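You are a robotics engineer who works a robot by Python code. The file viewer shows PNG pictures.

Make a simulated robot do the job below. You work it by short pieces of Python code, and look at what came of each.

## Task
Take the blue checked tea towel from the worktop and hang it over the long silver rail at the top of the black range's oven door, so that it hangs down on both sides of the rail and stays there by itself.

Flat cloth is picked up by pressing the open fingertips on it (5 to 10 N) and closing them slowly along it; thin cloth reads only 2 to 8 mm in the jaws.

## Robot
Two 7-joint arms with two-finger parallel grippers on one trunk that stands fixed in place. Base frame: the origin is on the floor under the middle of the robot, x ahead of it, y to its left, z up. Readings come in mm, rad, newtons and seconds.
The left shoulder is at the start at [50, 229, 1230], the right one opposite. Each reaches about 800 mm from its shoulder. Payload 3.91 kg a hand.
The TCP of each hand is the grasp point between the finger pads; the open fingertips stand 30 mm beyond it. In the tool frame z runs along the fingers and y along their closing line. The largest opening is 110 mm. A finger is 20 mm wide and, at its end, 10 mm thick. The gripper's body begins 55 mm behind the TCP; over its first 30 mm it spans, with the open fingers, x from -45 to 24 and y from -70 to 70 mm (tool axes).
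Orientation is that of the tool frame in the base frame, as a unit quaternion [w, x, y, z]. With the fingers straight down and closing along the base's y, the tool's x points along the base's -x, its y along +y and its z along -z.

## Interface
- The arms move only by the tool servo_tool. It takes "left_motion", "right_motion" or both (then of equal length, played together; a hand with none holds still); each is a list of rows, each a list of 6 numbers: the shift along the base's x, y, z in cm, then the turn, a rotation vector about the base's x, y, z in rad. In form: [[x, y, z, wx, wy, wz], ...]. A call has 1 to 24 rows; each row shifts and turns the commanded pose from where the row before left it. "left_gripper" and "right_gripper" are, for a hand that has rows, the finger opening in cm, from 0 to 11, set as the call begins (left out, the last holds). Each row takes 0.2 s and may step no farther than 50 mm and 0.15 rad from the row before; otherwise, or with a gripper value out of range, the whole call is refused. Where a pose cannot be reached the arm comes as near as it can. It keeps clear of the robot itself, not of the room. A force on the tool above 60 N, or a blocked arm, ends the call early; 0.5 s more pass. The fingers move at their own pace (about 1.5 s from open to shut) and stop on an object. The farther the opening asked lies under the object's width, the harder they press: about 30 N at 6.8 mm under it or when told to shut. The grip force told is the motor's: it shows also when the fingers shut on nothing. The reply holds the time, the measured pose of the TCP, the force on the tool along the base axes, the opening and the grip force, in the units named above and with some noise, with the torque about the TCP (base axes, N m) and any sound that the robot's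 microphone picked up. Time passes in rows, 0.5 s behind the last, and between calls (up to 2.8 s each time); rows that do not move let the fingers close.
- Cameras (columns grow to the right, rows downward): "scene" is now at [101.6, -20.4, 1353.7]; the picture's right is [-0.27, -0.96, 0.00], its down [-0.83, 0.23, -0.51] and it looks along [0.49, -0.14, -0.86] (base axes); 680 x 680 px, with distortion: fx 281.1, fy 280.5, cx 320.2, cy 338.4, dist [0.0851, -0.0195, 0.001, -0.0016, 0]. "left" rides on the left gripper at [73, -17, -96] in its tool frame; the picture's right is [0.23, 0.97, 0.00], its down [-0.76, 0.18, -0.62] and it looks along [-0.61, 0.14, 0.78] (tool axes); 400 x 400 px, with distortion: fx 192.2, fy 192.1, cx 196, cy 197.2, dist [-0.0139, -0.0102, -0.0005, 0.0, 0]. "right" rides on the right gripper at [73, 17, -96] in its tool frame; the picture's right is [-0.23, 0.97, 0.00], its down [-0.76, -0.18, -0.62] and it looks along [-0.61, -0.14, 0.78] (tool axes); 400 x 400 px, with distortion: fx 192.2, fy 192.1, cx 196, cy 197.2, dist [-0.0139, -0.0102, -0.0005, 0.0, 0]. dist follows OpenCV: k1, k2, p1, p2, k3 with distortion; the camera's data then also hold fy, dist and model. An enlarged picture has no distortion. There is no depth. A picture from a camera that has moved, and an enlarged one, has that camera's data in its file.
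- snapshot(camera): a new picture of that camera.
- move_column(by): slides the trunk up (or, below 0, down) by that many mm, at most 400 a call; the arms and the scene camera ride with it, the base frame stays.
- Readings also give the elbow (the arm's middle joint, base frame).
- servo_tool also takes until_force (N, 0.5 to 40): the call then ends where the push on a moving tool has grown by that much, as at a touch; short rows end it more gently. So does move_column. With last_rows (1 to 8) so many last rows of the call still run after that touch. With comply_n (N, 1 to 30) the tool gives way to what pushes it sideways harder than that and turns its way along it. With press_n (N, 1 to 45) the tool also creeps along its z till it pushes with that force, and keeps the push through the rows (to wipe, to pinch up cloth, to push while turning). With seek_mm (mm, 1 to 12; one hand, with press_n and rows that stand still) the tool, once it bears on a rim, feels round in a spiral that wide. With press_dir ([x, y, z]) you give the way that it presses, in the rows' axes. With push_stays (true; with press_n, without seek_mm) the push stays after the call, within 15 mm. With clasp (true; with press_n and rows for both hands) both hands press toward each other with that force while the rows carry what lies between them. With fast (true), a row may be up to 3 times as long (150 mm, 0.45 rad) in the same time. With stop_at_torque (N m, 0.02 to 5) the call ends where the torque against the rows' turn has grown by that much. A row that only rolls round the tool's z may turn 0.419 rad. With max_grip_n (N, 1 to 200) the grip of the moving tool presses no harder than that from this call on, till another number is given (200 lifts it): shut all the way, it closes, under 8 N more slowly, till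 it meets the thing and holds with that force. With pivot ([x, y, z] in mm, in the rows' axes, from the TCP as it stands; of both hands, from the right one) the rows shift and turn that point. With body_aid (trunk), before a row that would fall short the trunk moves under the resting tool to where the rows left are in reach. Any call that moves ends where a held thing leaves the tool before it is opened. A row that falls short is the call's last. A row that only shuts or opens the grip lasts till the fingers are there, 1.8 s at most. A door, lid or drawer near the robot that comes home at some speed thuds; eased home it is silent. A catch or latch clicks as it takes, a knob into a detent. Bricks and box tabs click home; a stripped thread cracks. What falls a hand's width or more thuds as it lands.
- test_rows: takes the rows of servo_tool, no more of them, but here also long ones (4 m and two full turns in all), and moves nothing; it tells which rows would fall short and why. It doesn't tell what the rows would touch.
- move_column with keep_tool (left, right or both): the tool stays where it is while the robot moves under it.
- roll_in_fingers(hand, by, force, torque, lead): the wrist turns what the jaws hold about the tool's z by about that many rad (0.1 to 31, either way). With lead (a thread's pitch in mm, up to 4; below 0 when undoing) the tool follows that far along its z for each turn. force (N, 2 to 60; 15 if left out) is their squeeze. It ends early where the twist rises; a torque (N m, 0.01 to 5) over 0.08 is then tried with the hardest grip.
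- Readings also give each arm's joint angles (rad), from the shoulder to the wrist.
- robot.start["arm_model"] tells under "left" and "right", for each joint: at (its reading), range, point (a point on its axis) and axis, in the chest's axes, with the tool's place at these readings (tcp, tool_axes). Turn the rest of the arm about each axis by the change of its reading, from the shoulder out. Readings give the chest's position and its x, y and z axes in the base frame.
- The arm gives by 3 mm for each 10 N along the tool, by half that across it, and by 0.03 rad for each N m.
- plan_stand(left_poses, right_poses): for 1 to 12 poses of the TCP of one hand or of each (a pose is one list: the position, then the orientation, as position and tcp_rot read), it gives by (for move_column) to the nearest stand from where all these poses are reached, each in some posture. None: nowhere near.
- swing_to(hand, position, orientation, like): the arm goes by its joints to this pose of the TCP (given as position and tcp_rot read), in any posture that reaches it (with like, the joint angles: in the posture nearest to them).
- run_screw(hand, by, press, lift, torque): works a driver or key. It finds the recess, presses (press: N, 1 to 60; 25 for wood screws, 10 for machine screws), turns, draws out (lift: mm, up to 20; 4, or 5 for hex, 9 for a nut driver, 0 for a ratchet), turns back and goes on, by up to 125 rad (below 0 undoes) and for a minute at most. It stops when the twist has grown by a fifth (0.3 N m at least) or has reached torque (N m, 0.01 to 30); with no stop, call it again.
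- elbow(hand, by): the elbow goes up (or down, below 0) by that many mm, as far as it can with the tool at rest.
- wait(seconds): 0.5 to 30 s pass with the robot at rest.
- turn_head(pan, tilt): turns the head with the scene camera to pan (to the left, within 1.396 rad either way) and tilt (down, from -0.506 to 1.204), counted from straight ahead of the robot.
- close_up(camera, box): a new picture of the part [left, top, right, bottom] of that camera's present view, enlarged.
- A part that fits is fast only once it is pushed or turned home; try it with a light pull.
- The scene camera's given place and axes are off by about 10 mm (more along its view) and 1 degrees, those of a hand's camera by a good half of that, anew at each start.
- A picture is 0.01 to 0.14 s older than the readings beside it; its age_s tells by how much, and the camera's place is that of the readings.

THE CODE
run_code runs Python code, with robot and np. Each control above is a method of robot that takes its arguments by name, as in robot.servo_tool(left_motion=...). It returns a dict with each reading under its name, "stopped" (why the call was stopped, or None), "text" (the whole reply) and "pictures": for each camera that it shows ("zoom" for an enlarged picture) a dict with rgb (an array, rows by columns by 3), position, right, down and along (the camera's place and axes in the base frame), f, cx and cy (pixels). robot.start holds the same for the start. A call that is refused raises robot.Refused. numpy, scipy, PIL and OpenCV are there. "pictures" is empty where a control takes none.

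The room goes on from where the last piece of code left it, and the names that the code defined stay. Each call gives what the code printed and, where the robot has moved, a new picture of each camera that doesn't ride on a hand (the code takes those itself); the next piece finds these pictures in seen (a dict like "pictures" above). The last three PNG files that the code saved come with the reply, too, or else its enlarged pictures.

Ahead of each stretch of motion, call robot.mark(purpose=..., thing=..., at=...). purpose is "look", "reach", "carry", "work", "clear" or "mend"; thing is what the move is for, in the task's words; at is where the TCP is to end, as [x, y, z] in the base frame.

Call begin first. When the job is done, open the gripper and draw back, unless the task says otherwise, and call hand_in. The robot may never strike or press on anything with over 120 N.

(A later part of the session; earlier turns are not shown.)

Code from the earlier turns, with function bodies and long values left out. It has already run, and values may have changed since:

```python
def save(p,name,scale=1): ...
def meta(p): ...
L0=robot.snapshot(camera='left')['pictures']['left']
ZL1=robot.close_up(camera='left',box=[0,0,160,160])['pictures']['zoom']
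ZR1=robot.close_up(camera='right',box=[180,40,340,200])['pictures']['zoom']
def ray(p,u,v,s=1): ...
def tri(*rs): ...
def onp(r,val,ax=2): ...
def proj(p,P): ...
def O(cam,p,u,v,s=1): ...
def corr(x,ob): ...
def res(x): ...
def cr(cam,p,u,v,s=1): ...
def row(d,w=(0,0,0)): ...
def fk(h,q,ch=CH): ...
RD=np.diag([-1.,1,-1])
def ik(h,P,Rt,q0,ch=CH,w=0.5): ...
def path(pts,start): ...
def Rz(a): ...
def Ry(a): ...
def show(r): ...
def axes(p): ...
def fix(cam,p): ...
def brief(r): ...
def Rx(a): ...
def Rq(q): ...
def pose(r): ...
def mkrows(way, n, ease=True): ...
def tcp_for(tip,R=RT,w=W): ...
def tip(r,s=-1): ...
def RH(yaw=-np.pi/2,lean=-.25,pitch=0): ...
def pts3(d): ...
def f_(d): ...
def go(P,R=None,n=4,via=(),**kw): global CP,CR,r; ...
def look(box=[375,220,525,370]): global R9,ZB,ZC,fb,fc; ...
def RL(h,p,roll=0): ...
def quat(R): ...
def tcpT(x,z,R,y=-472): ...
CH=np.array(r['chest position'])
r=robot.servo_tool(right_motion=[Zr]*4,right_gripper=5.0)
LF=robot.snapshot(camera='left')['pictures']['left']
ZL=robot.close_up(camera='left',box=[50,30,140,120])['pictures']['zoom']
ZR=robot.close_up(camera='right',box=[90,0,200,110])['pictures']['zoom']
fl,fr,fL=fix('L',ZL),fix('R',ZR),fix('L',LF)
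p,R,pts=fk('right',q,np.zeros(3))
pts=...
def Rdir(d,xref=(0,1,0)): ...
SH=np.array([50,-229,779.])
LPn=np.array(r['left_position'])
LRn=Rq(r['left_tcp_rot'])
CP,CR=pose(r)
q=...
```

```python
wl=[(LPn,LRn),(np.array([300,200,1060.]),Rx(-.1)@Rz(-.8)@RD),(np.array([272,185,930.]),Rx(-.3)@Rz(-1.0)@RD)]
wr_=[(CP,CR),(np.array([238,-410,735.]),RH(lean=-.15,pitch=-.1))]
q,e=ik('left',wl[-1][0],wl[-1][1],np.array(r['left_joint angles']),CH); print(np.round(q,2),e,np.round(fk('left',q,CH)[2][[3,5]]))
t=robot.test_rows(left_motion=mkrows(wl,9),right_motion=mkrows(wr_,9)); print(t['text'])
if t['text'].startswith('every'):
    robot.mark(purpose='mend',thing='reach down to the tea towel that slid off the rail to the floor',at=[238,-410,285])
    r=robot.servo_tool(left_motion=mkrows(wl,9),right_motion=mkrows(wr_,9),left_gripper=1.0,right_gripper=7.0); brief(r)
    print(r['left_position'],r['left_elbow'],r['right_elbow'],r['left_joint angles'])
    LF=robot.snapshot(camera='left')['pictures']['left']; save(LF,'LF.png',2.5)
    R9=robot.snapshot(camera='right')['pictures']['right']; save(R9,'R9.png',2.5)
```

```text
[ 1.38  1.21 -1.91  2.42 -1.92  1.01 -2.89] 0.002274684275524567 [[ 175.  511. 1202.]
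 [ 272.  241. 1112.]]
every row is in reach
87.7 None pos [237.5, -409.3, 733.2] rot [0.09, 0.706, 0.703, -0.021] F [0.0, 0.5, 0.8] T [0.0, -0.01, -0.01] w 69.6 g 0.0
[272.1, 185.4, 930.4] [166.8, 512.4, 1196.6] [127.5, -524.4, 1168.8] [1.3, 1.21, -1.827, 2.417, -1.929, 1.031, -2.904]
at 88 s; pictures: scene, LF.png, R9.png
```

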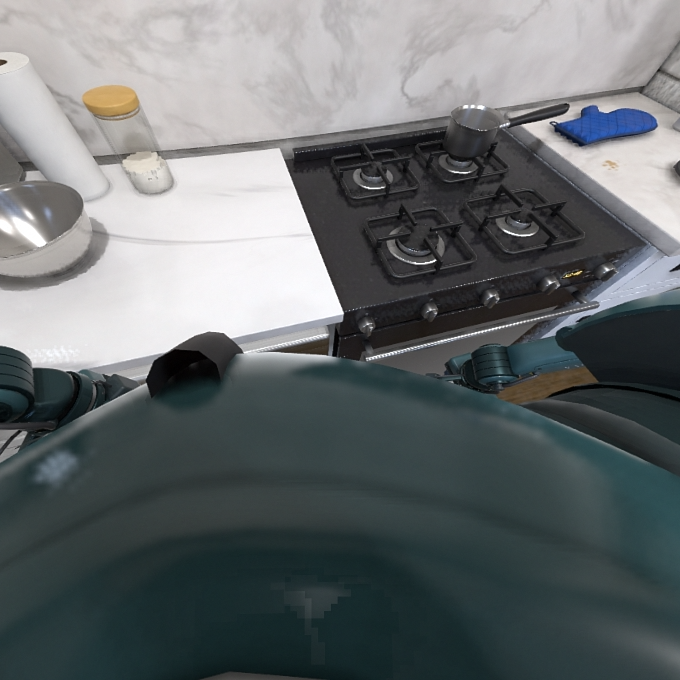

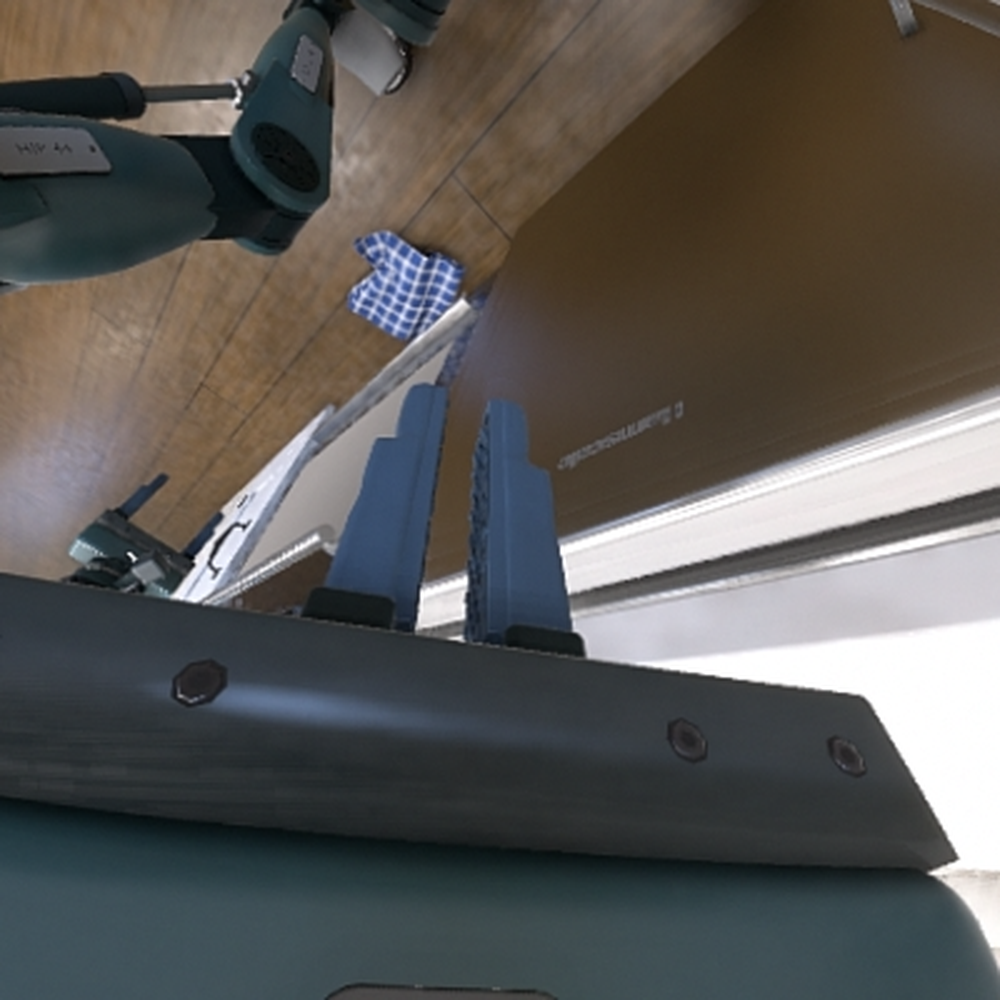

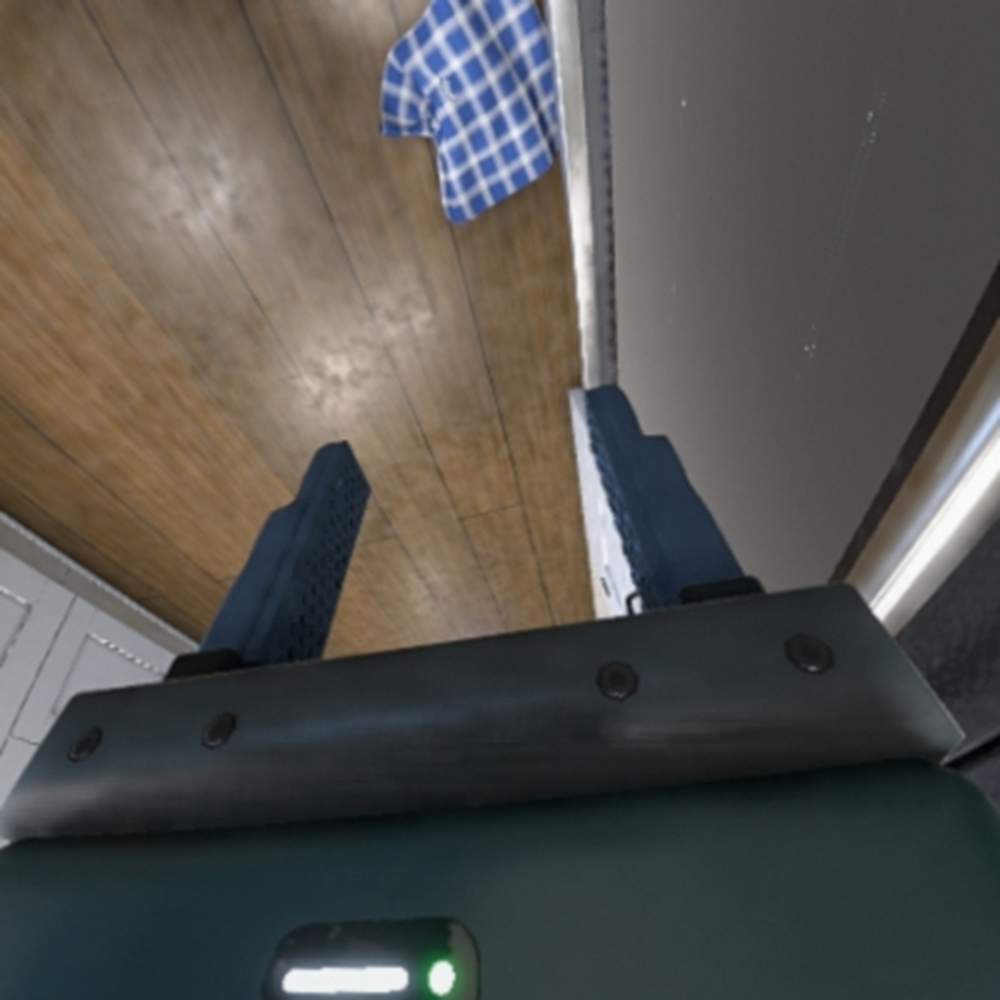

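```python
r=robot.move_column(by=-280); print(r['text'])
LF=robot.snapshot(camera='left')['pictures']['left']; save(LF,'LF.png',2.5)
R9=robot.snapshot(camera='right')['pictures']['right']; save(R9,'R9.png',2.5)
```

```text
t: 91.8
left_position: [271.3, 186.2, 649.3]
left_tcp_rot: [0.072, 0.476, 0.867, -0.131]
left_wrist_force: [0.7, 0.7, -1.0]
left_torque: [0.02, 0.06, 0.02]
left_gripper_width: 9.8
left_finger_force: 0.2
left_joint angles: [1.307, 1.211, -1.829, 2.421, -1.925, 1.033, -2.902]
left_elbow: [172.6, 512.8, 916.5]
right_position: [237.6, -410.9, 454.2]
right_tcp_rot: [0.09, 0.706, 0.703, -0.021]
right_wrist_force: [-0.4, 0.1, -0.2]
right_torque: [-0.02, -0.04, 0.02]
right_gripper_width: 69.6
right_finger_force: 0.1
right_joint angles: [0.981, 1.295, -2.133, 1.902, -2.608, 0.756, -0.312]
right_elbow: [126.9, -522.9, 888.2]
trunk travel left (down, up): [-173.0, 330.0]
chest position: [1.0, 0.4, 952.7]
chest axes: [[1.0, 0.0, 0.0001], [0.0, 1.0, 0.0], [-0.0001, 0.0, 1.0]]
head pan, tilt: [-0.276, 1.035]
at 92 s; pictures: scene, LF.png, R9.png
```

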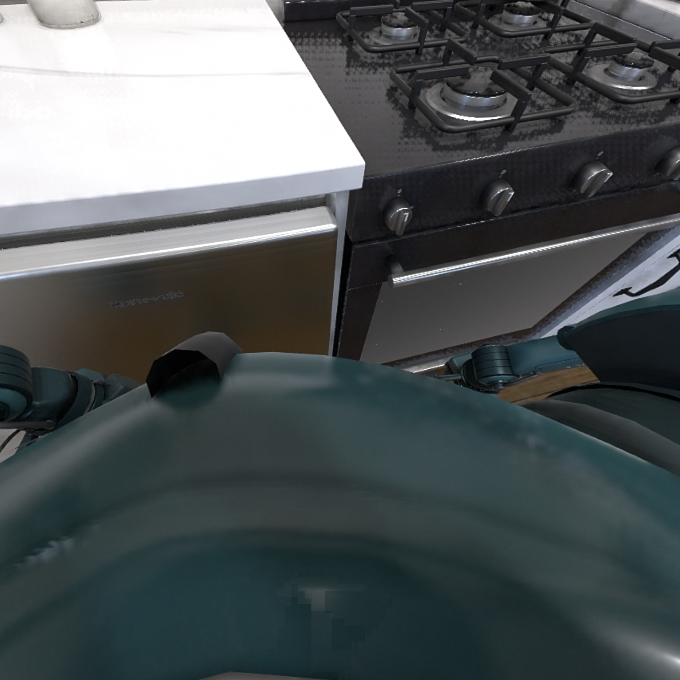

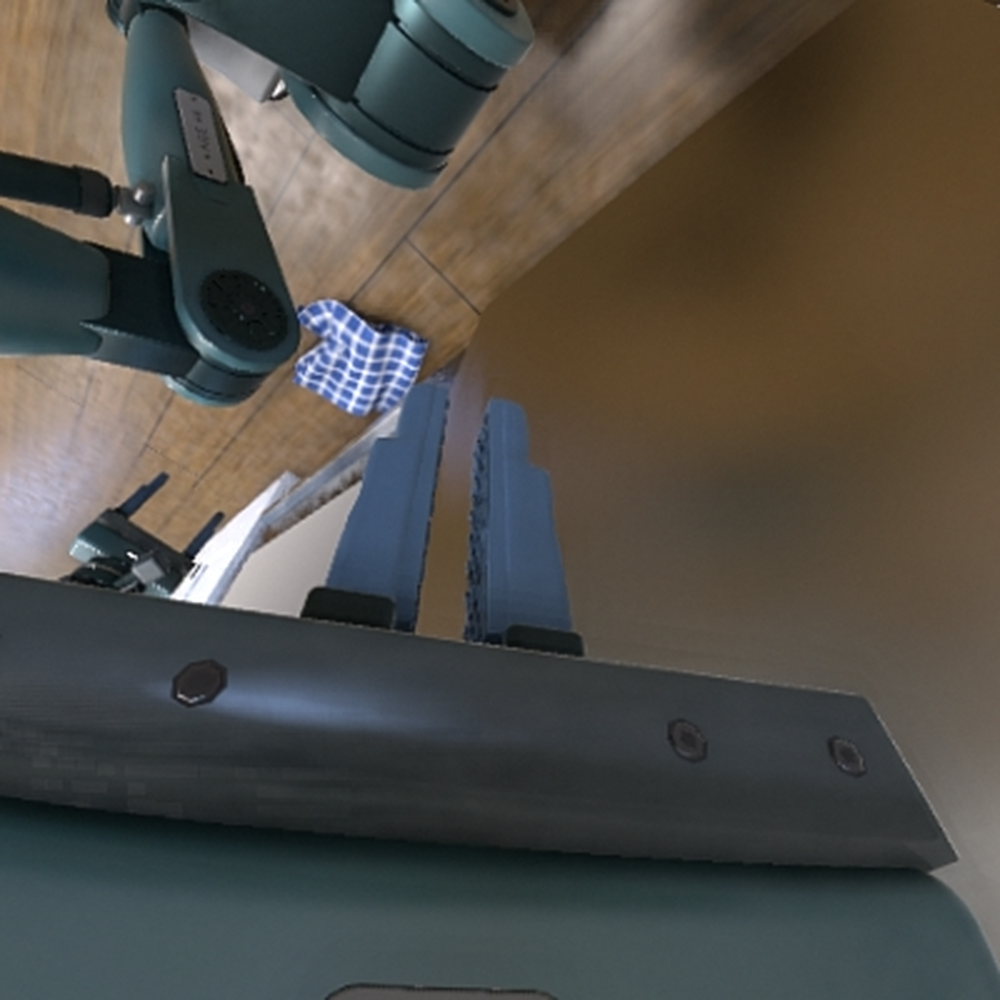

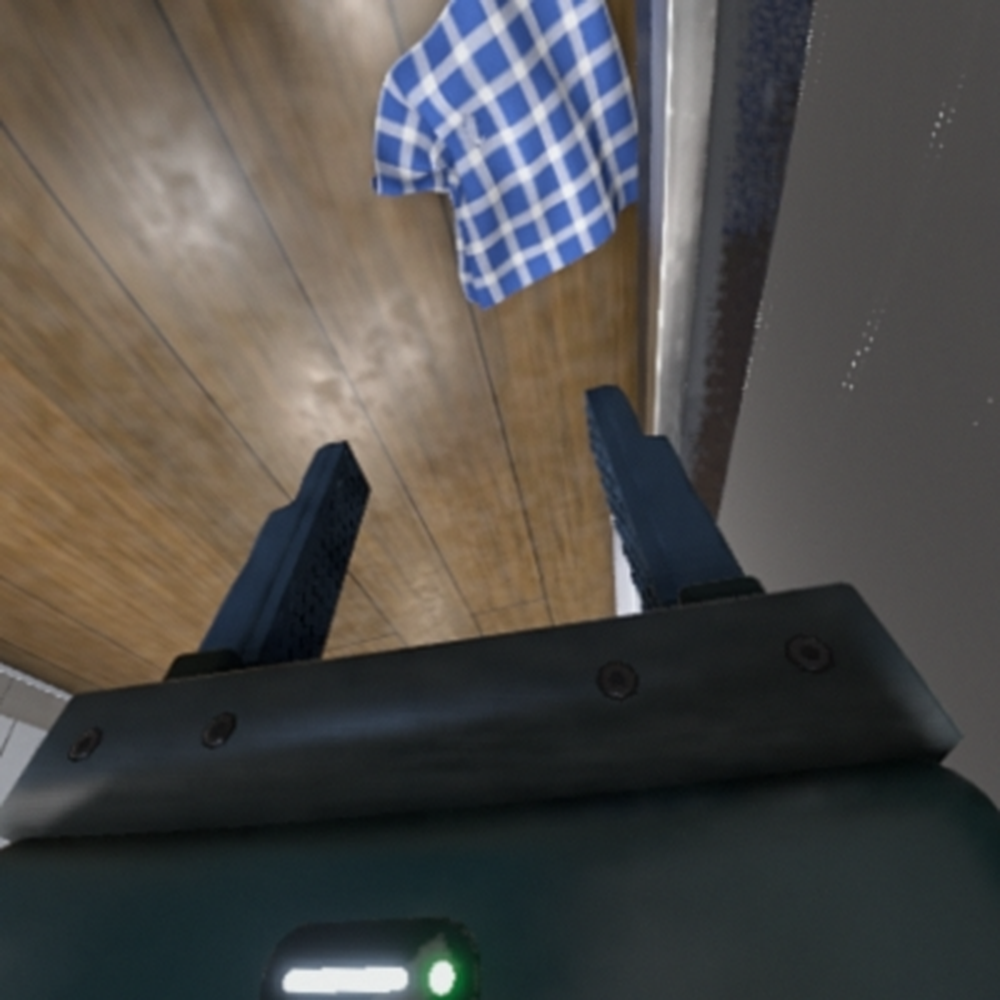

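```python
fL=fix('L',LF)
for y in (-80,-110,-140): print('right knee centre',onp(ray(fL,243,305,2.5),y,1),'front',onp(ray(fL,298,340,2.5),y,1))
for y in (80,110,140): print('left knee',onp(ray(fL,430,185,2.5),y,1))
ZR=robot.close_up(camera='right',box=[135,0,265,130])['pictures']['zoom']; save(ZR,'ZR.png',2.5)
ZL=robot.close_up(camera='left',box=[110,110,176,176])['pictures']['zoom']; save(ZL,'ZL.png',2.5)
```

```text
right knee centre [175.1 -80.  404.2] front [222.7 -80.  396. ]
right knee centre [ 170.5 -110.   376.8] front [ 222.3 -110.   368. ]
right knee centre [ 165.8 -140.   349.5] front [ 221.8 -140.   339.9]
left knee [226.5  80.  343.5]
left knee [226.8 110.  404.8]
left knee [227.1 140.  466.2]
at 92 s; pictures: ZR.png, ZL.png
```

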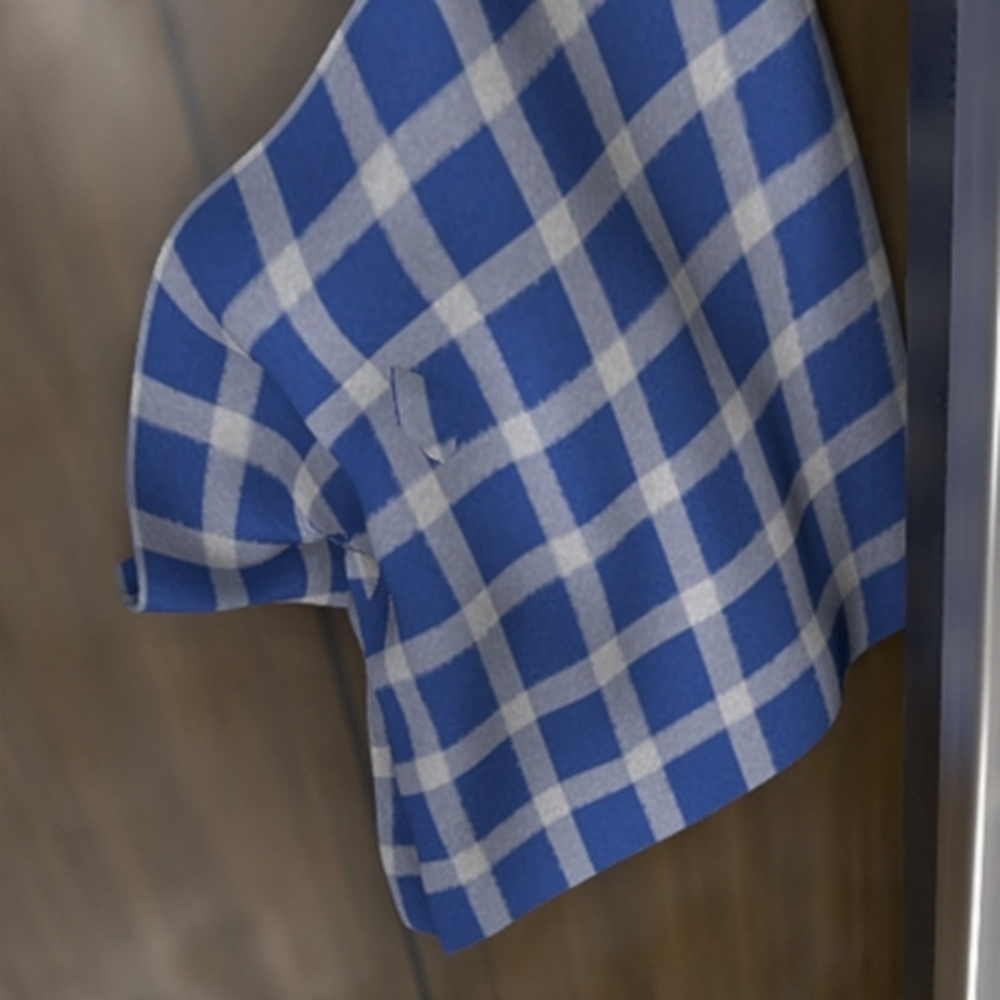

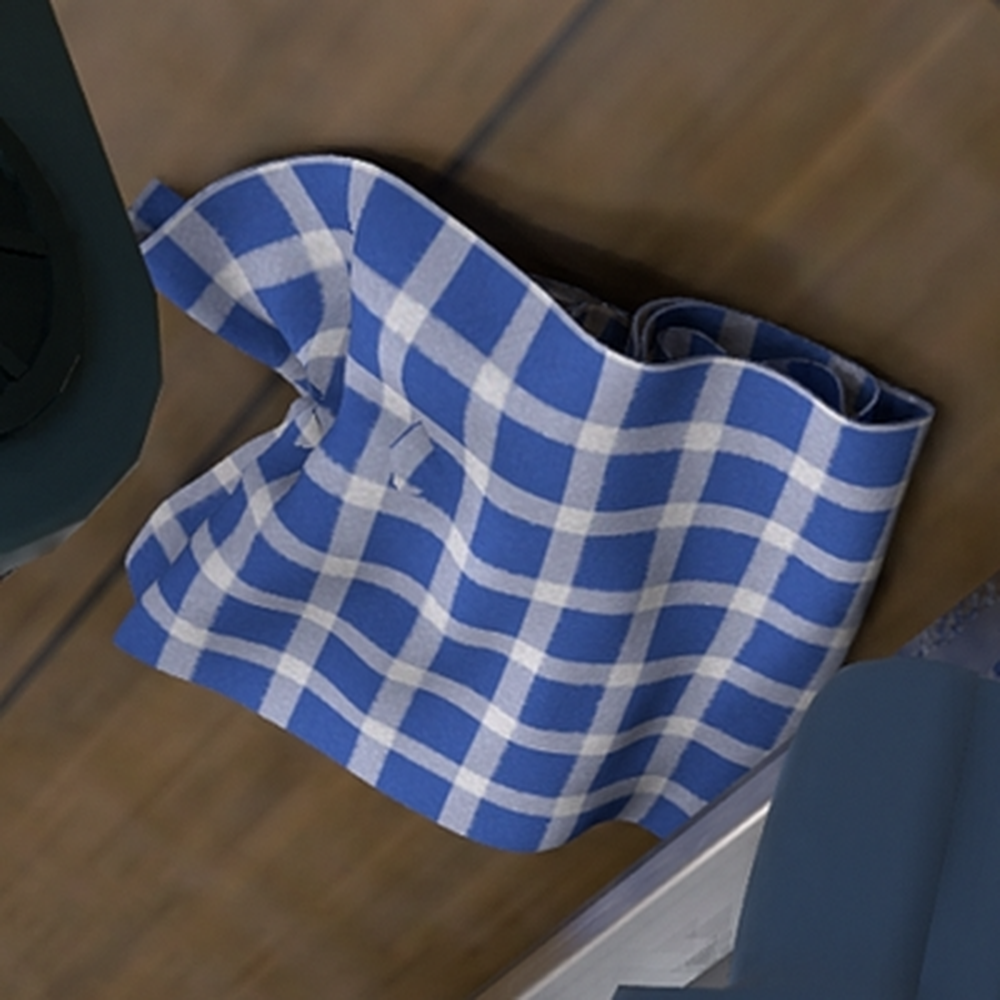

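```python
ZRa,ZLa=ZR,ZL
r=robot.move_column(by=-170); brief(r); print(r['trunk travel left (down, up)'],r['chest position'],r['left_position'],r['left_wrist_force'])
LF=robot.snapshot(camera='left')['pictures']['left']; save(LF,'LF.png',2)
ZR=robot.close_up(camera='right',box=[110,0,290,180])['pictures']['zoom']; save(ZR,'ZR.png',2.5)
ZL=robot.close_up(camera='left',box=[95,130,175,210])['pictures']['zoom']; save(ZL,'ZL.png',2.5)
```

```text
93.8 None pos [239.7, -410.2, 341.3] rot [0.09, 0.706, 0.703, -0.02] F [-0.1, 0.0, -0.1] T [0.0, 0.02, 0.0] w 69.6 g 0.0
[-61.0, 442.0] [-0.5, -0.1, 840.8] [271.4, 185.6, 538.8] [0.3, -0.3, -0.3]
at 94 s; pictures: scene, LF.png, ZR.png, ZL.png
```

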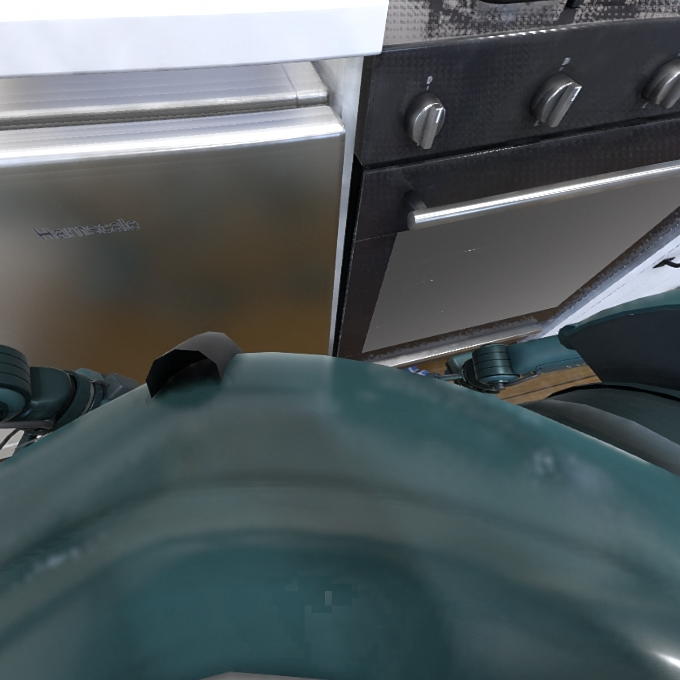

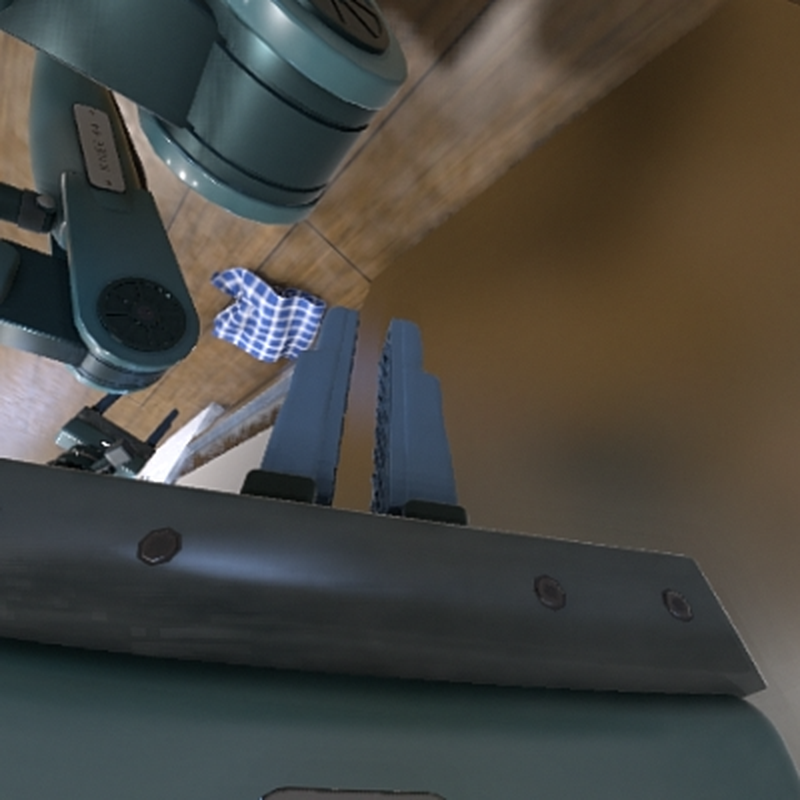

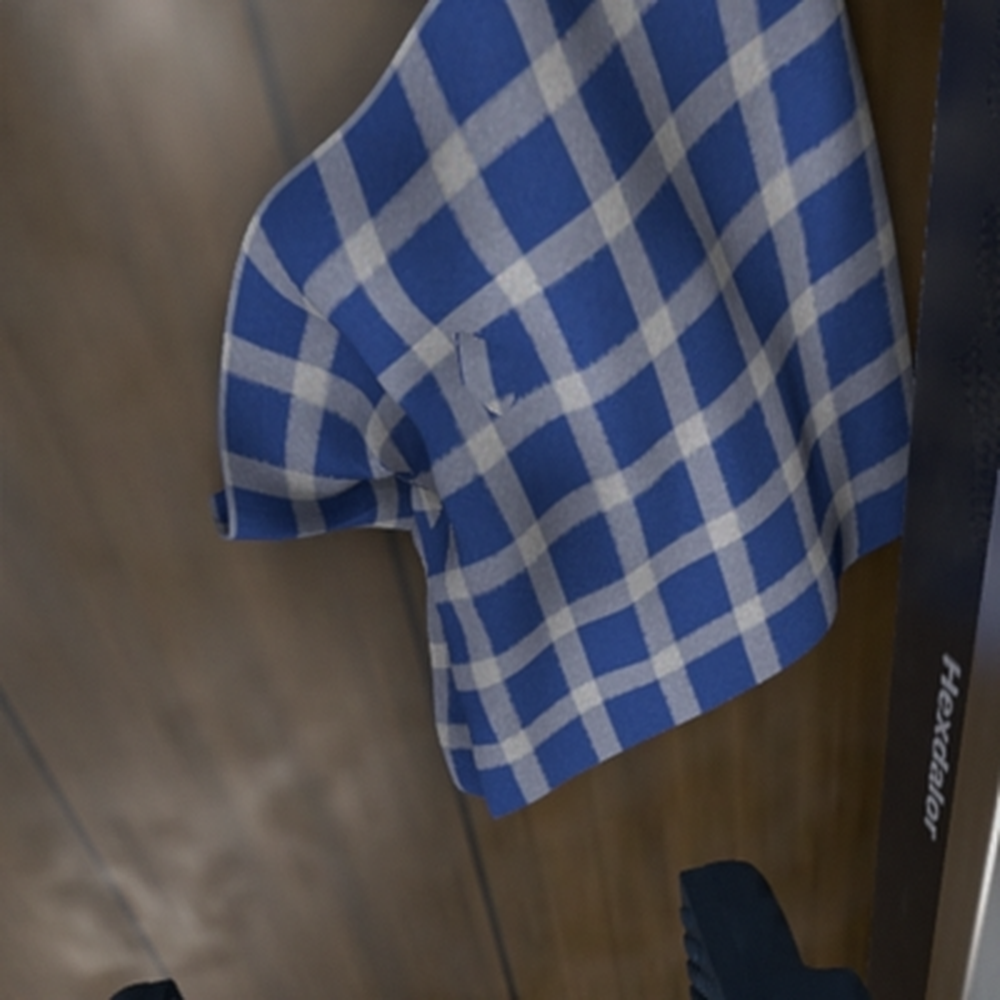

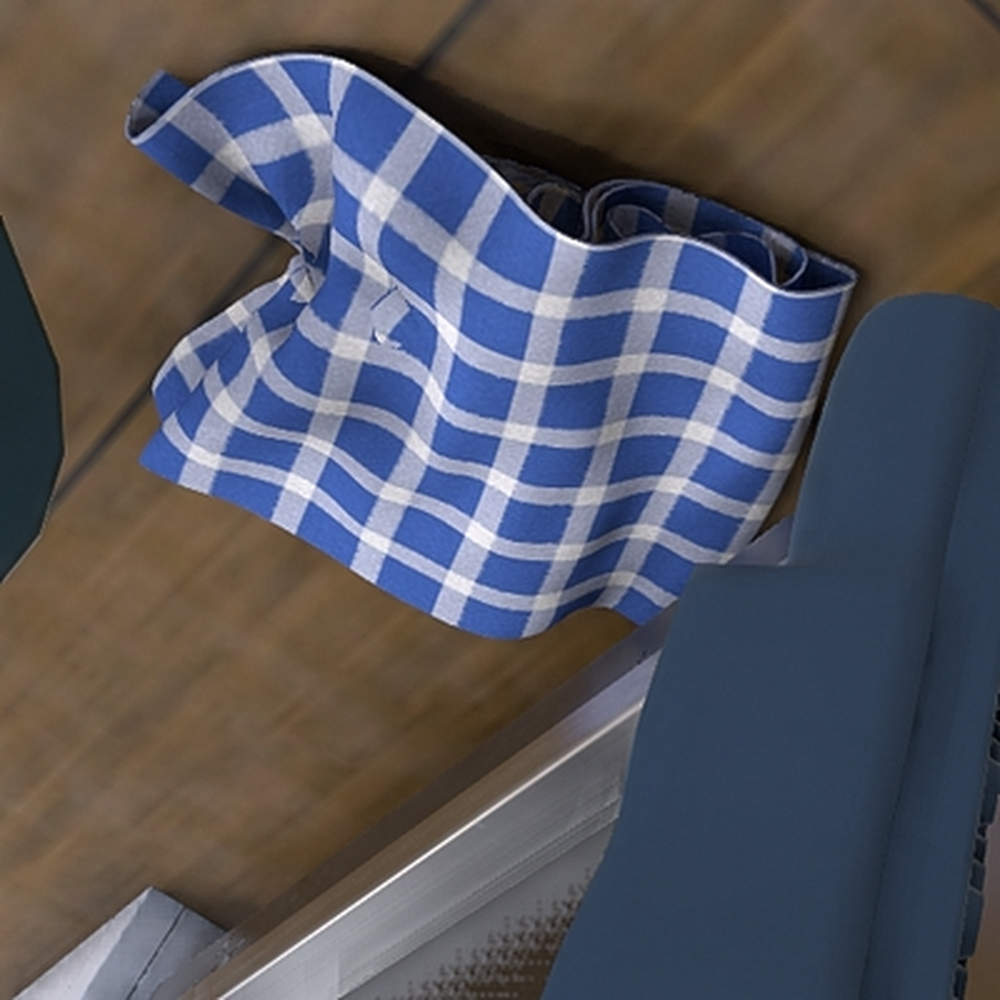

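```python
print(r['text'])
fl,fr,fr2=fix('L',ZL),fix('R',ZR),fix('R',ZRa)
for n,a,b,c in [('nearcorner',(132,140),(231,537),(138,610)),('chkA',(230,157),(300,487),(222,552)),('chkB',(311,130),(311,384),(232,433)),('kink',(315,262),(403,478),(335,541)),('farcorner',(140,460),(495,819),(447,953)),('c61',(202,458),(513,748),(468,868)),('c62',(300,488),(585,696),(552,805)),('c51',(226,410),(485,672),(433,773)),('c52',(318,447),(561,621),(518,712)),('c42',(331,406),(531,547),(481,618)),('c32',(349,348),(485,455),(424,507)),('c13',(380,195),(362,252),(288,277)),('c14',(456,259),(453,168),(385,178)),('c64',(457,587),(747,615),(735,707))]:
    print(n,tri(ray(fl,*a,2.5),ray(fr,*b,2.5),ray(fr2,*c,2.5)))
```

```text
t: 93.8
left_position: [271.4, 185.6, 538.8]
left_tcp_rot: [0.072, 0.476, 0.867, -0.131]
left_wrist_force: [0.3, -0.3, -0.3]
left_torque: [0.0, 0.03, -0.01]
left_gripper_width: 9.8
left_finger_force: 0.1
left_joint angles: [1.321, 1.211, -1.841, 2.421, -1.922, 1.03, -2.902]
left_elbow: [171.8, 509.8, 803.8]
left hand out of reach, approached as far as the arm can: row 1 (row 1: the arm would meet the robot's body; short by 59.0 mm and 0.0 rad)
right_position: [239.7, -410.2, 341.3]
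right_tcp_rot: [0.09, 0.706, 0.703, -0.02]
right_wrist_force: [-0.1, 0.0, -0.1]
right_torque: [0.0, 0.02, 0.0]
right_gripper_width: 69.6
right_finger_force: 0.0
right_joint angles: [0.991, 1.297, -2.143, 1.904, -2.606, 0.754, -0.311]
right_elbow: [129.6, -520.9, 776.7]
trunk travel left (down, up): [-61.0, 442.0]
chest position: [-0.5, -0.1, 840.8]
chest axes: [[1.0, 0.0, -0.0001], [0.0, 1.0, 0.0], [0.0001, 0.0, 1.0]]
head pan, tilt: [-0.276, 1.035]
nearcorner (array([ 192.4, -431.4,   27.5]), [1.3, 1.6, 0.6])
chkA (array([ 219.5, -427. ,   10.9]), [3.0, 1.5, 1.8])
chkB (array([ 233. , -400.5,    2.2]), [2.6, 1.6, 1.3])
kink (array([ 256.7, -430.5,   22.2]), [0.4, 0.6, 0.7])
farcorner (array([ 258. , -556.1,   44.9]), [2.3, 1.8, 0.9])
c61 (array([ 272.1, -526.2,   48.8]), [1.5, 1.0, 0.6])
c62 (array([ 304.5, -517.2,   40.7]), [1.6, 0.7, 0.9])
c51 (array([ 267.6, -493.3,   49. ]), [1.9, 1.2, 0.7])
c52 (array([ 298.8, -484.3,   45.2]), [2.0, 1.3, 0.7])
c42 (array([ 292.2, -454.6,   49.8]), [2.3, 1.3, 1.1])
c32 (array([ 282.9, -423.4,   49.3]), [1.6, 1.4, 0.8])
c13 (array([ 260.1, -367.2,   36.1]), [2.3, 1.2, 1.3])
c14 (array([ 289.1, -353.9,   49.5]), [2.8, 1.6, 1.9])
c64 (array([ 367.7, -500.5,   47.7]), [1.4, 0.5, 1.0])
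at 94 s; pictures: none, as the robot has not moved
```

```python
r=robot.move_column(by=-60,keep_tool='left'); brief(r); print(r['trunk travel left (down, up)'],r['chest position'],r['left_position'],r['left_elbow'],[l for l in r['text'].splitlines() if 'reach' in l or 'short' in l])
CP,CR=pose(r); CH=np.array(r['chest position']); SH=CH+[50,-229,0]
def Rclose(d,yref):
    d=np.array(d,float); d/=np.linalg.norm(d); y=np.array(yref,float); y-=d*(y@d); y/=np.linalg.norm(y); return np.array([np.cross(y,d),y,d]).T
for tipz in (8,14,20,28):
    Ct=np.array([258,-429,tipz],float); RG=Rclose(Ct-SH,[.72,.69,0]); TG=Ct-30*RG[:,2]
    print(tipz,np.round(TG),round(np.linalg.norm(TG-SH)),robot.test_rows(right_motion=mkrows([(CP,CR),(TG-90*RG[:,2],RG),(TG,RG)],12))['text'])
print(np.round(RG,2))
```

```text
95.3 None pos [238.6, -409.7, 281.6] rot [0.09, 0.706, 0.703, -0.021] F [0.0, -0.5, -0.4] T [0.01, 0.03, -0.01] w 69.6 g 0.0
[-1.0, 502.0] [-0.2, 0.1, 783.2] [271.2, 185.6, 539.1] [161.0, 519.6, 763.1] []
Traceback (most recent call last):
  File "code80", line 8, in <module>
    print(tipz,np.round(TG),round(np.linalg.norm(TG-SH)),robot.test_rows(right_motion=mkrows([(CP,CR),(TG-90*RG[:,2],RG),(TG,RG)],12))['text'])
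                                                                                      ~~~~~~^^^^^^^^^^^^^^^^^^^^^^^^^^^^^^^^^^^^^^^^^
  File "code33", line 17, in mkrows
    a=np.array(rows); assert np.linalg.norm(a[:,:3],axis=1).max()<5 and np.linalg.norm(a[:,3:],axis=1).max()<.15,(np.linalg.norm(a[:,:3],axis=1).max(),np.linalg.norm(a[:,3:],axis=1).max())
                             ^^^^^^^^^^^^^^^^^^^^^^^^^^^^^^^^^^^^^^^^^^^^^^^^^^^^^^^^^^^^^^^^^^^^^^^^^^^^^^^^^^^
AssertionError: (np.float64(3.4221401675767127), np.float64(0.15243998496676772))
at 95 s; pictures: scene
```

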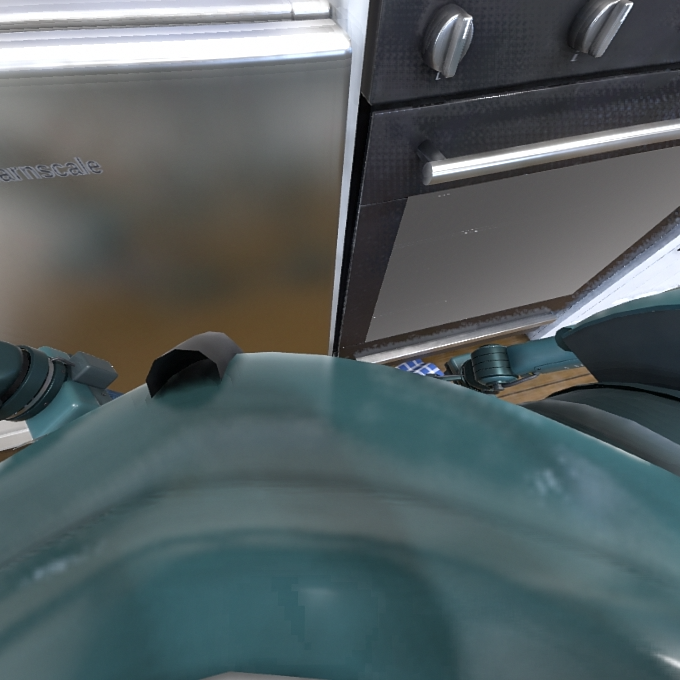

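```python
for tipz in (6,12,20,28):
    Ct=np.array([258,-429,tipz],float); RG=Rclose(Ct-SH,[.72,.69,0]); TG=Ct-30*RG[:,2]
    print(tipz,np.round(TG),round(np.linalg.norm(TG-SH)),robot.test_rows(right_motion=mkrows([(CP,CR),(TG-90*RG[:,2],RG),(TG,RG)],15))['text'])
print(np.round(RG,2))
```

```text
6 [ 250. -422.   34.] 799 right hand would fall short: row 5, 6, 7, 8, 9, 10 (row 5: joint 5 at its end (1 is at the shoulder); short by 13.0 mm and 0.07 rad; another posture of the arm reaches the last pose; with body_aid the robot looks for a place from which the rows are in reach)
12 [ 250. -422.   40.] 793 right hand would fall short: row 5, 6, 7, 8, 9, 10 (row 5: joint 5 at its end (1 is at the shoulder); short by 13.0 mm and 0.07 rad; another posture of the arm reaches the last pose; with body_aid the robot looks for a place from which the rows are in reach)
20 [ 250. -422.   48.] 786 right hand would fall short: row 5, 6, 7, 8, 9, 10 (row 5: joint 5 at its end (1 is at the shoulder); short by 12.0 mm and 0.07 rad; another posture of the arm reaches the last pose; with body_aid the robot looks for a place from which the rows are in reach)
28 [ 250. -422.   56.] 779 right hand would fall short: row 5, 6, 7, 8, 9, 10 (row 5: joint 5 at its end (1 is at the shoulder); short by 12.0 mm and 0.087 rad; another posture of the arm reaches the last pose; with body_aid the robot looks for a place from which the rows are in reach)
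[[-0.65  0.72  0.26]
 [ 0.67  0.7  -0.25]
 [-0.36  0.01 -0.93]]
at 95 s; pictures: scene
```

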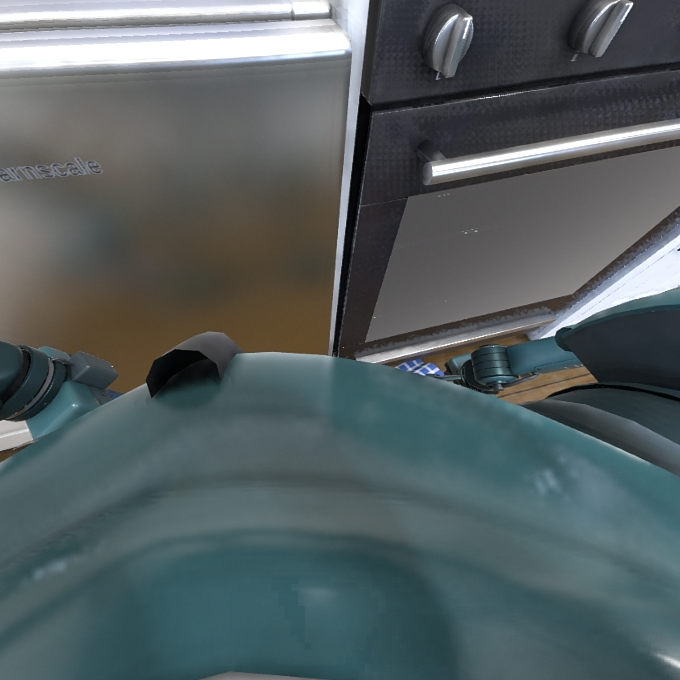

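```python
res_=[]
for dd in ([.26,-.25,-.93],[.15,-.25,-.95],[.15,-.15,-.97],[.1,-.3,-.95],[.05,-.2,-.97]):
  for dm in ([0,-.15,-1],[.1,-.2,-1],[-.05,-.3,-1]):
    Ct=np.array([258,-429,8.]); RG=Rclose(dd,[.72,.69,0]); TG=Ct-30*RG[:,2]; Rm_=Rclose(dm,[.72,.69,0])
    t=robot.test_rows(right_motion=mkrows([(CP,CR),(TG+[-12,10,85],Rm_),(TG,RG)],15))['text']
    print(dd,dm,t[:150])
```

```text
[0.26, -0.25, -0.93] [0, -0.15, -1] right hand would fall short: row 14, 15 (row 14: joint 5 at its end (1 is at the shoulder); short by 6.0 mm and 0.017 rad; another posture of the arm 
[0.26, -0.25, -0.93] [0.1, -0.2, -1] right hand would fall short: row 14, 15 (row 14: joint 5 at its end (1 is at the shoulder); short by 23.0 mm and 0.052 rad; another posture of the arm
[0.26, -0.25, -0.93] [-0.05, -0.3, -1] right hand would fall short: row 15 (row 15: joint 5 at its end (1 is at the shoulder); short by 10.0 mm and 0.052 rad; another posture of the arm rea
[0.15, -0.25, -0.95] [0, -0.15, -1] every row is in reach
[0.15, -0.25, -0.95] [0.1, -0.2, -1] every row is in reach
[0.15, -0.25, -0.95] [-0.05, -0.3, -1] every row is in reach
[0.15, -0.15, -0.97] [0, -0.15, -1] every row is in reach
[0.15, -0.15, -0.97] [0.1, -0.2, -1] every row is in reach
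[0.15, -0.15, -0.97] [-0.05, -0.3, -1] every row is in reach
[0.1, -0.3, -0.95] [0, -0.15, -1] every row is in reach
[0.1, -0.3, -0.95] [0.1, -0.2, -1] every row is in reach
[0.1, -0.3, -0.95] [-0.05, -0.3, -1] every row is in reach
[0.05, -0.2, -0.97] [0, -0.15, -1] every row is in reach
[0.05, -0.2, -0.97] [0.1, -0.2, -1] every row is in reach
[0.05, -0.2, -0.97] [-0.05, -0.3, -1] every row is in reach
at 95 s; pictures: scene
```

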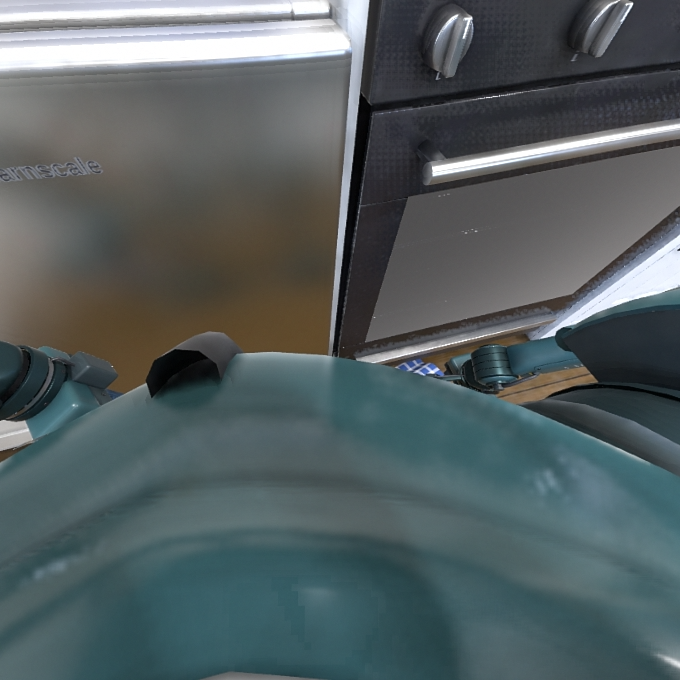

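```python
RG=Rclose([.16,-.15,-.97],[.72,.69,0]); Ct=np.array([258,-429,8.]); TG=Ct-30*RG[:,2]
robot.mark(purpose='reach',thing='folded end of the tea towel on the floor',at=np.round(TG).tolist())
go(TG+[-12,10,85],Rclose([.08,-.15,-1],[.72,.69,0]),n=9); print(r['right_joint angles'],[l for l in r['text'].splitlines() if 'reach' in l])
R9=robot.snapshot(camera='right')['pictures']['right']; save(R9,'R9.png',2.5)
ZR=robot.close_up(camera='right',box=[110,20,290,200])['pictures']['zoom']; save(ZR,'ZR.png',2.5)
ZL2_=robot.close_up(camera='left',box=[85,120,175,210])['pictures']['zoom']; save(ZL2_,'ZL.png',2.5)
```

```text
97.5 None pos [239.8, -411.7, 122.0] rot [0.063, 0.391, 0.917, -0.052] F [-1.1, -1.2, -0.3] T [-0.02, 0.02, 0.02] w 69.6 g 0.1
[0.675, 0.827, -2.142, 1.197, -2.628, 0.412, -0.892] []
at 97 s; pictures: scene, R9.png, ZR.png, ZL.png
```

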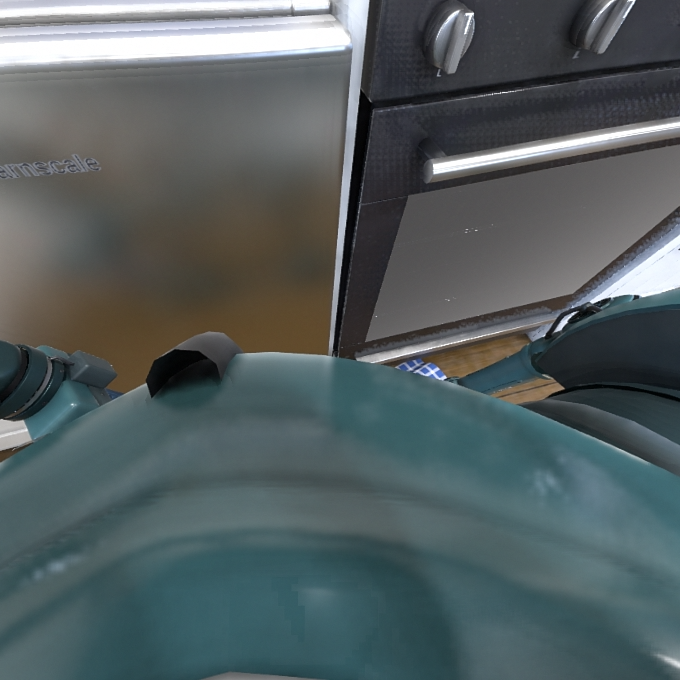

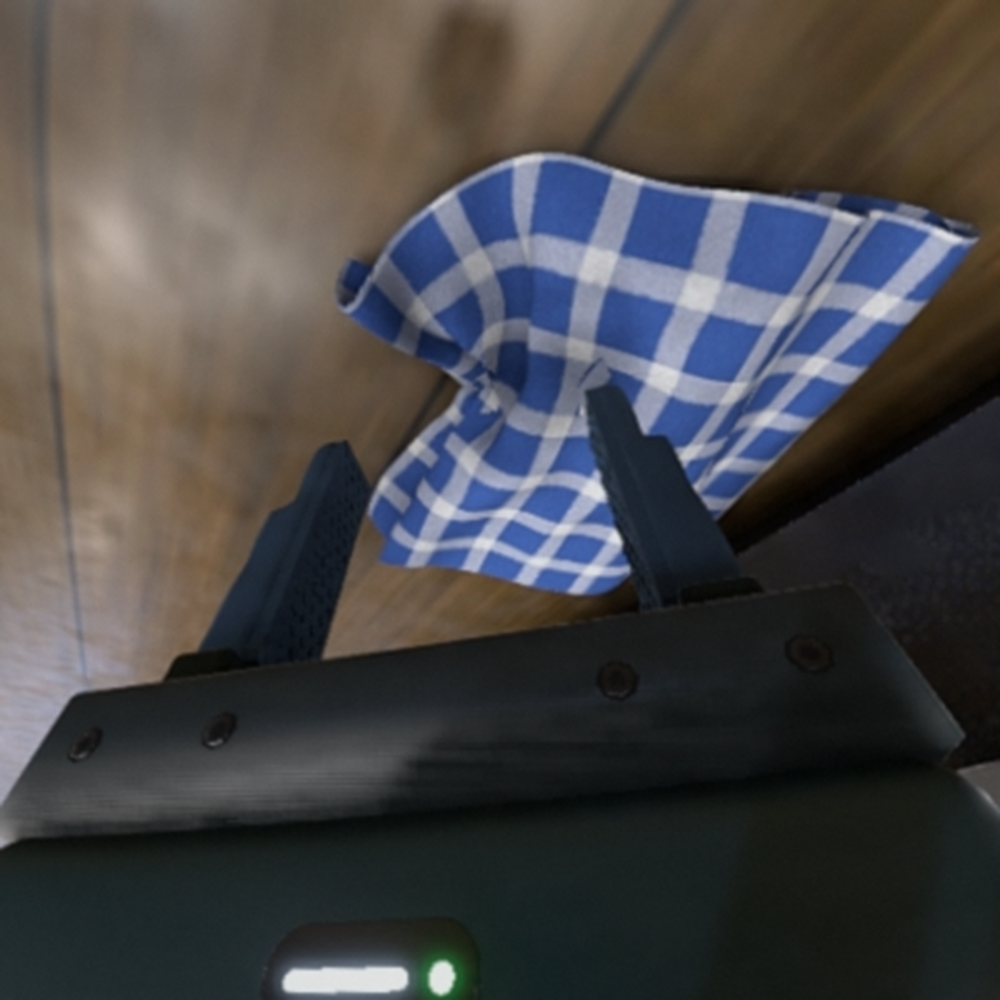

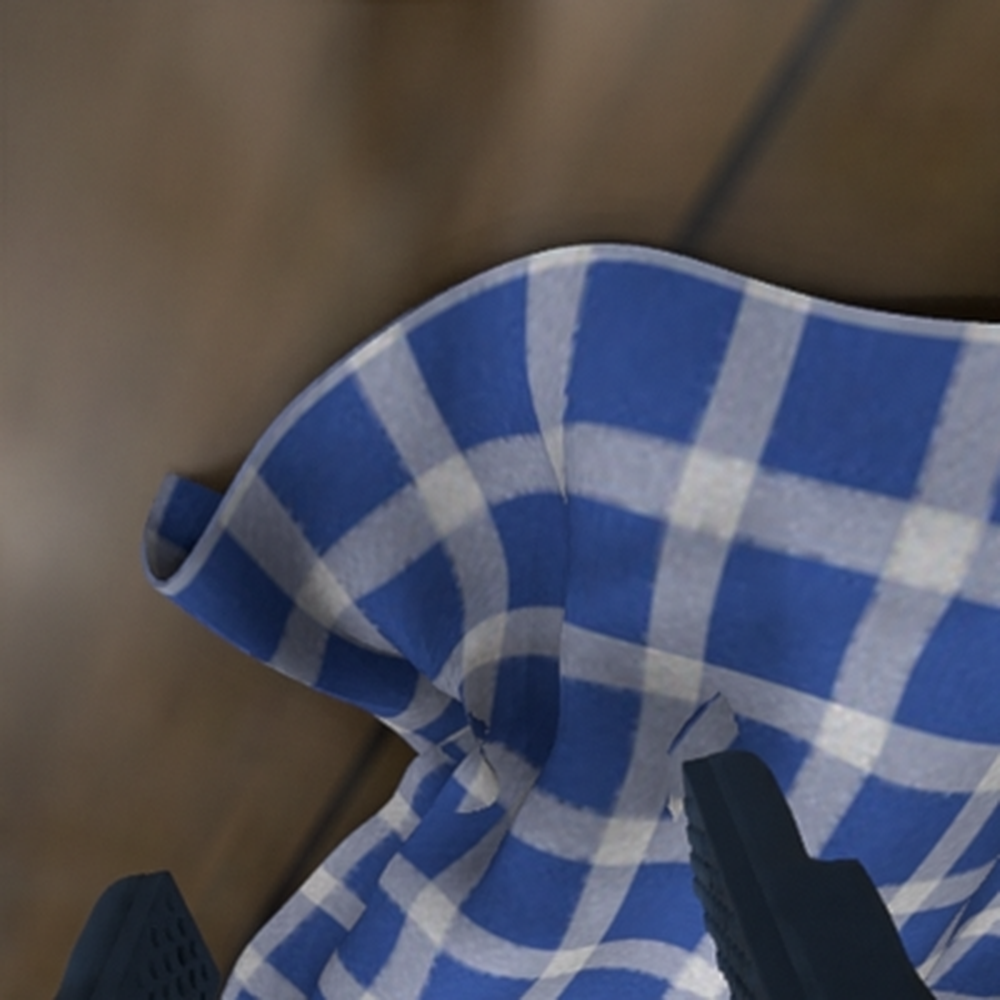

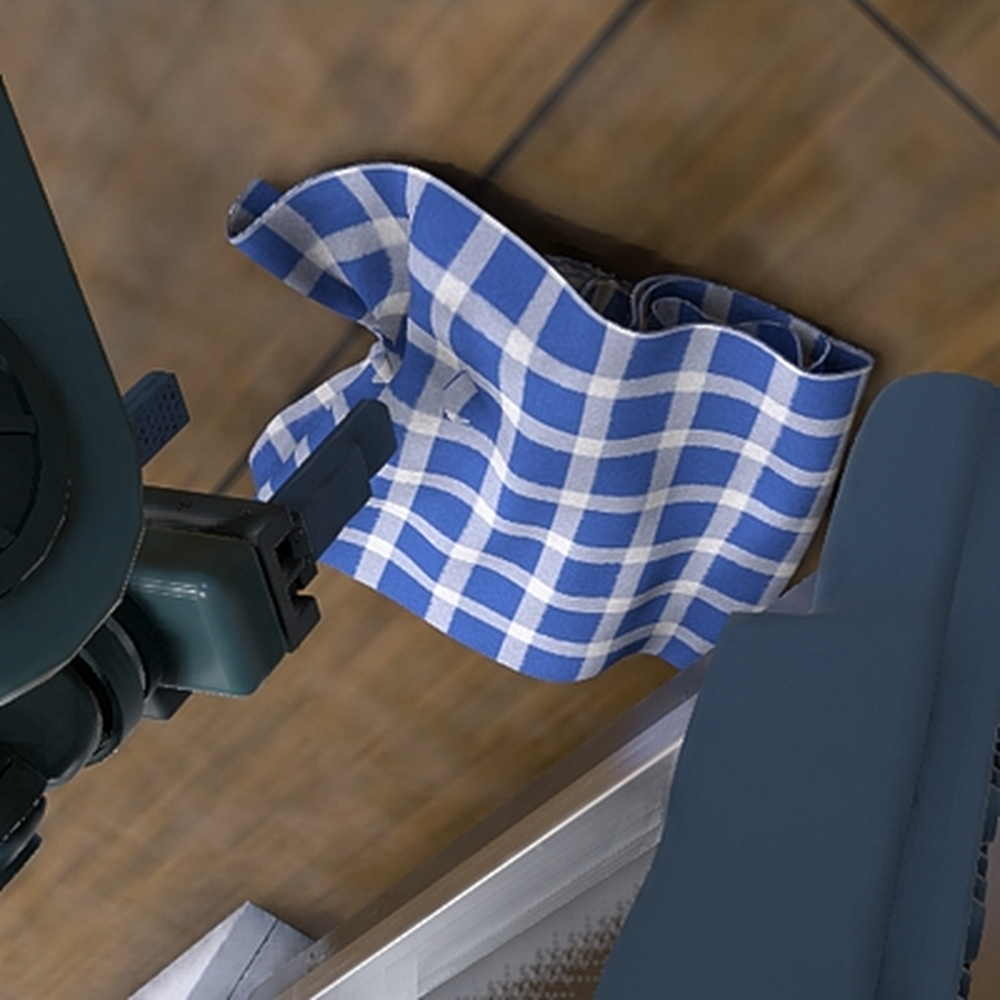

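```python
f3=fix('R',ZR); f4=fix('R',R9)
for n,a,b in [('kink',(480,730),(403,478)),('nearcorner',(163,594),(231,537)),('c32',(622,838),(485,455)),('c22',(672,672),(435,350)),('c41',(430,918),(456,582)),('top edge r4',(385,878),(435,590)),('l2 edge r4',(310,885),(432,590)),('l2 edge r5',(243,965),(435,655)),('c42',(566,958),(531,547))]:
    print(n,tri(ray(f3,*a,2.5),ray(fr,*b,2.5)))
ZR2_=robot.close_up(camera='right',box=[135,130,235,230])['pictures']['zoom']; save(ZR2_,'ZR.png',2.5)
```

```text
kink (array([ 257.2, -429. ,   28.3]), [0.4, 0.4])
nearcorner (array([ 195.4, -429.6,   34.6]), [0.5, 0.5])
c32 (array([ 284.3, -423.3,   50.3]), [0.6, 0.6])
c22 (array([ 275.9, -395. ,   40.3]), [0.0, 0.0])
c41 (array([ 265.3, -460.3,   48.1]), [0.8, 0.8])
top edge r4 (array([ 257.4, -465.9,   34.9]), [1.2, 1.2])
l2 edge r4 (array([ 249.6, -467.4,   39.8]), [8.6, 8.6])
l2 edge r5 (array([ 244.1, -484.5,   52. ]), [9.1, 9.1])
c42 (array([ 293.5, -454.6,   50.5]), [0.1, 0.1])
at 97 s; pictures: ZR.png
```

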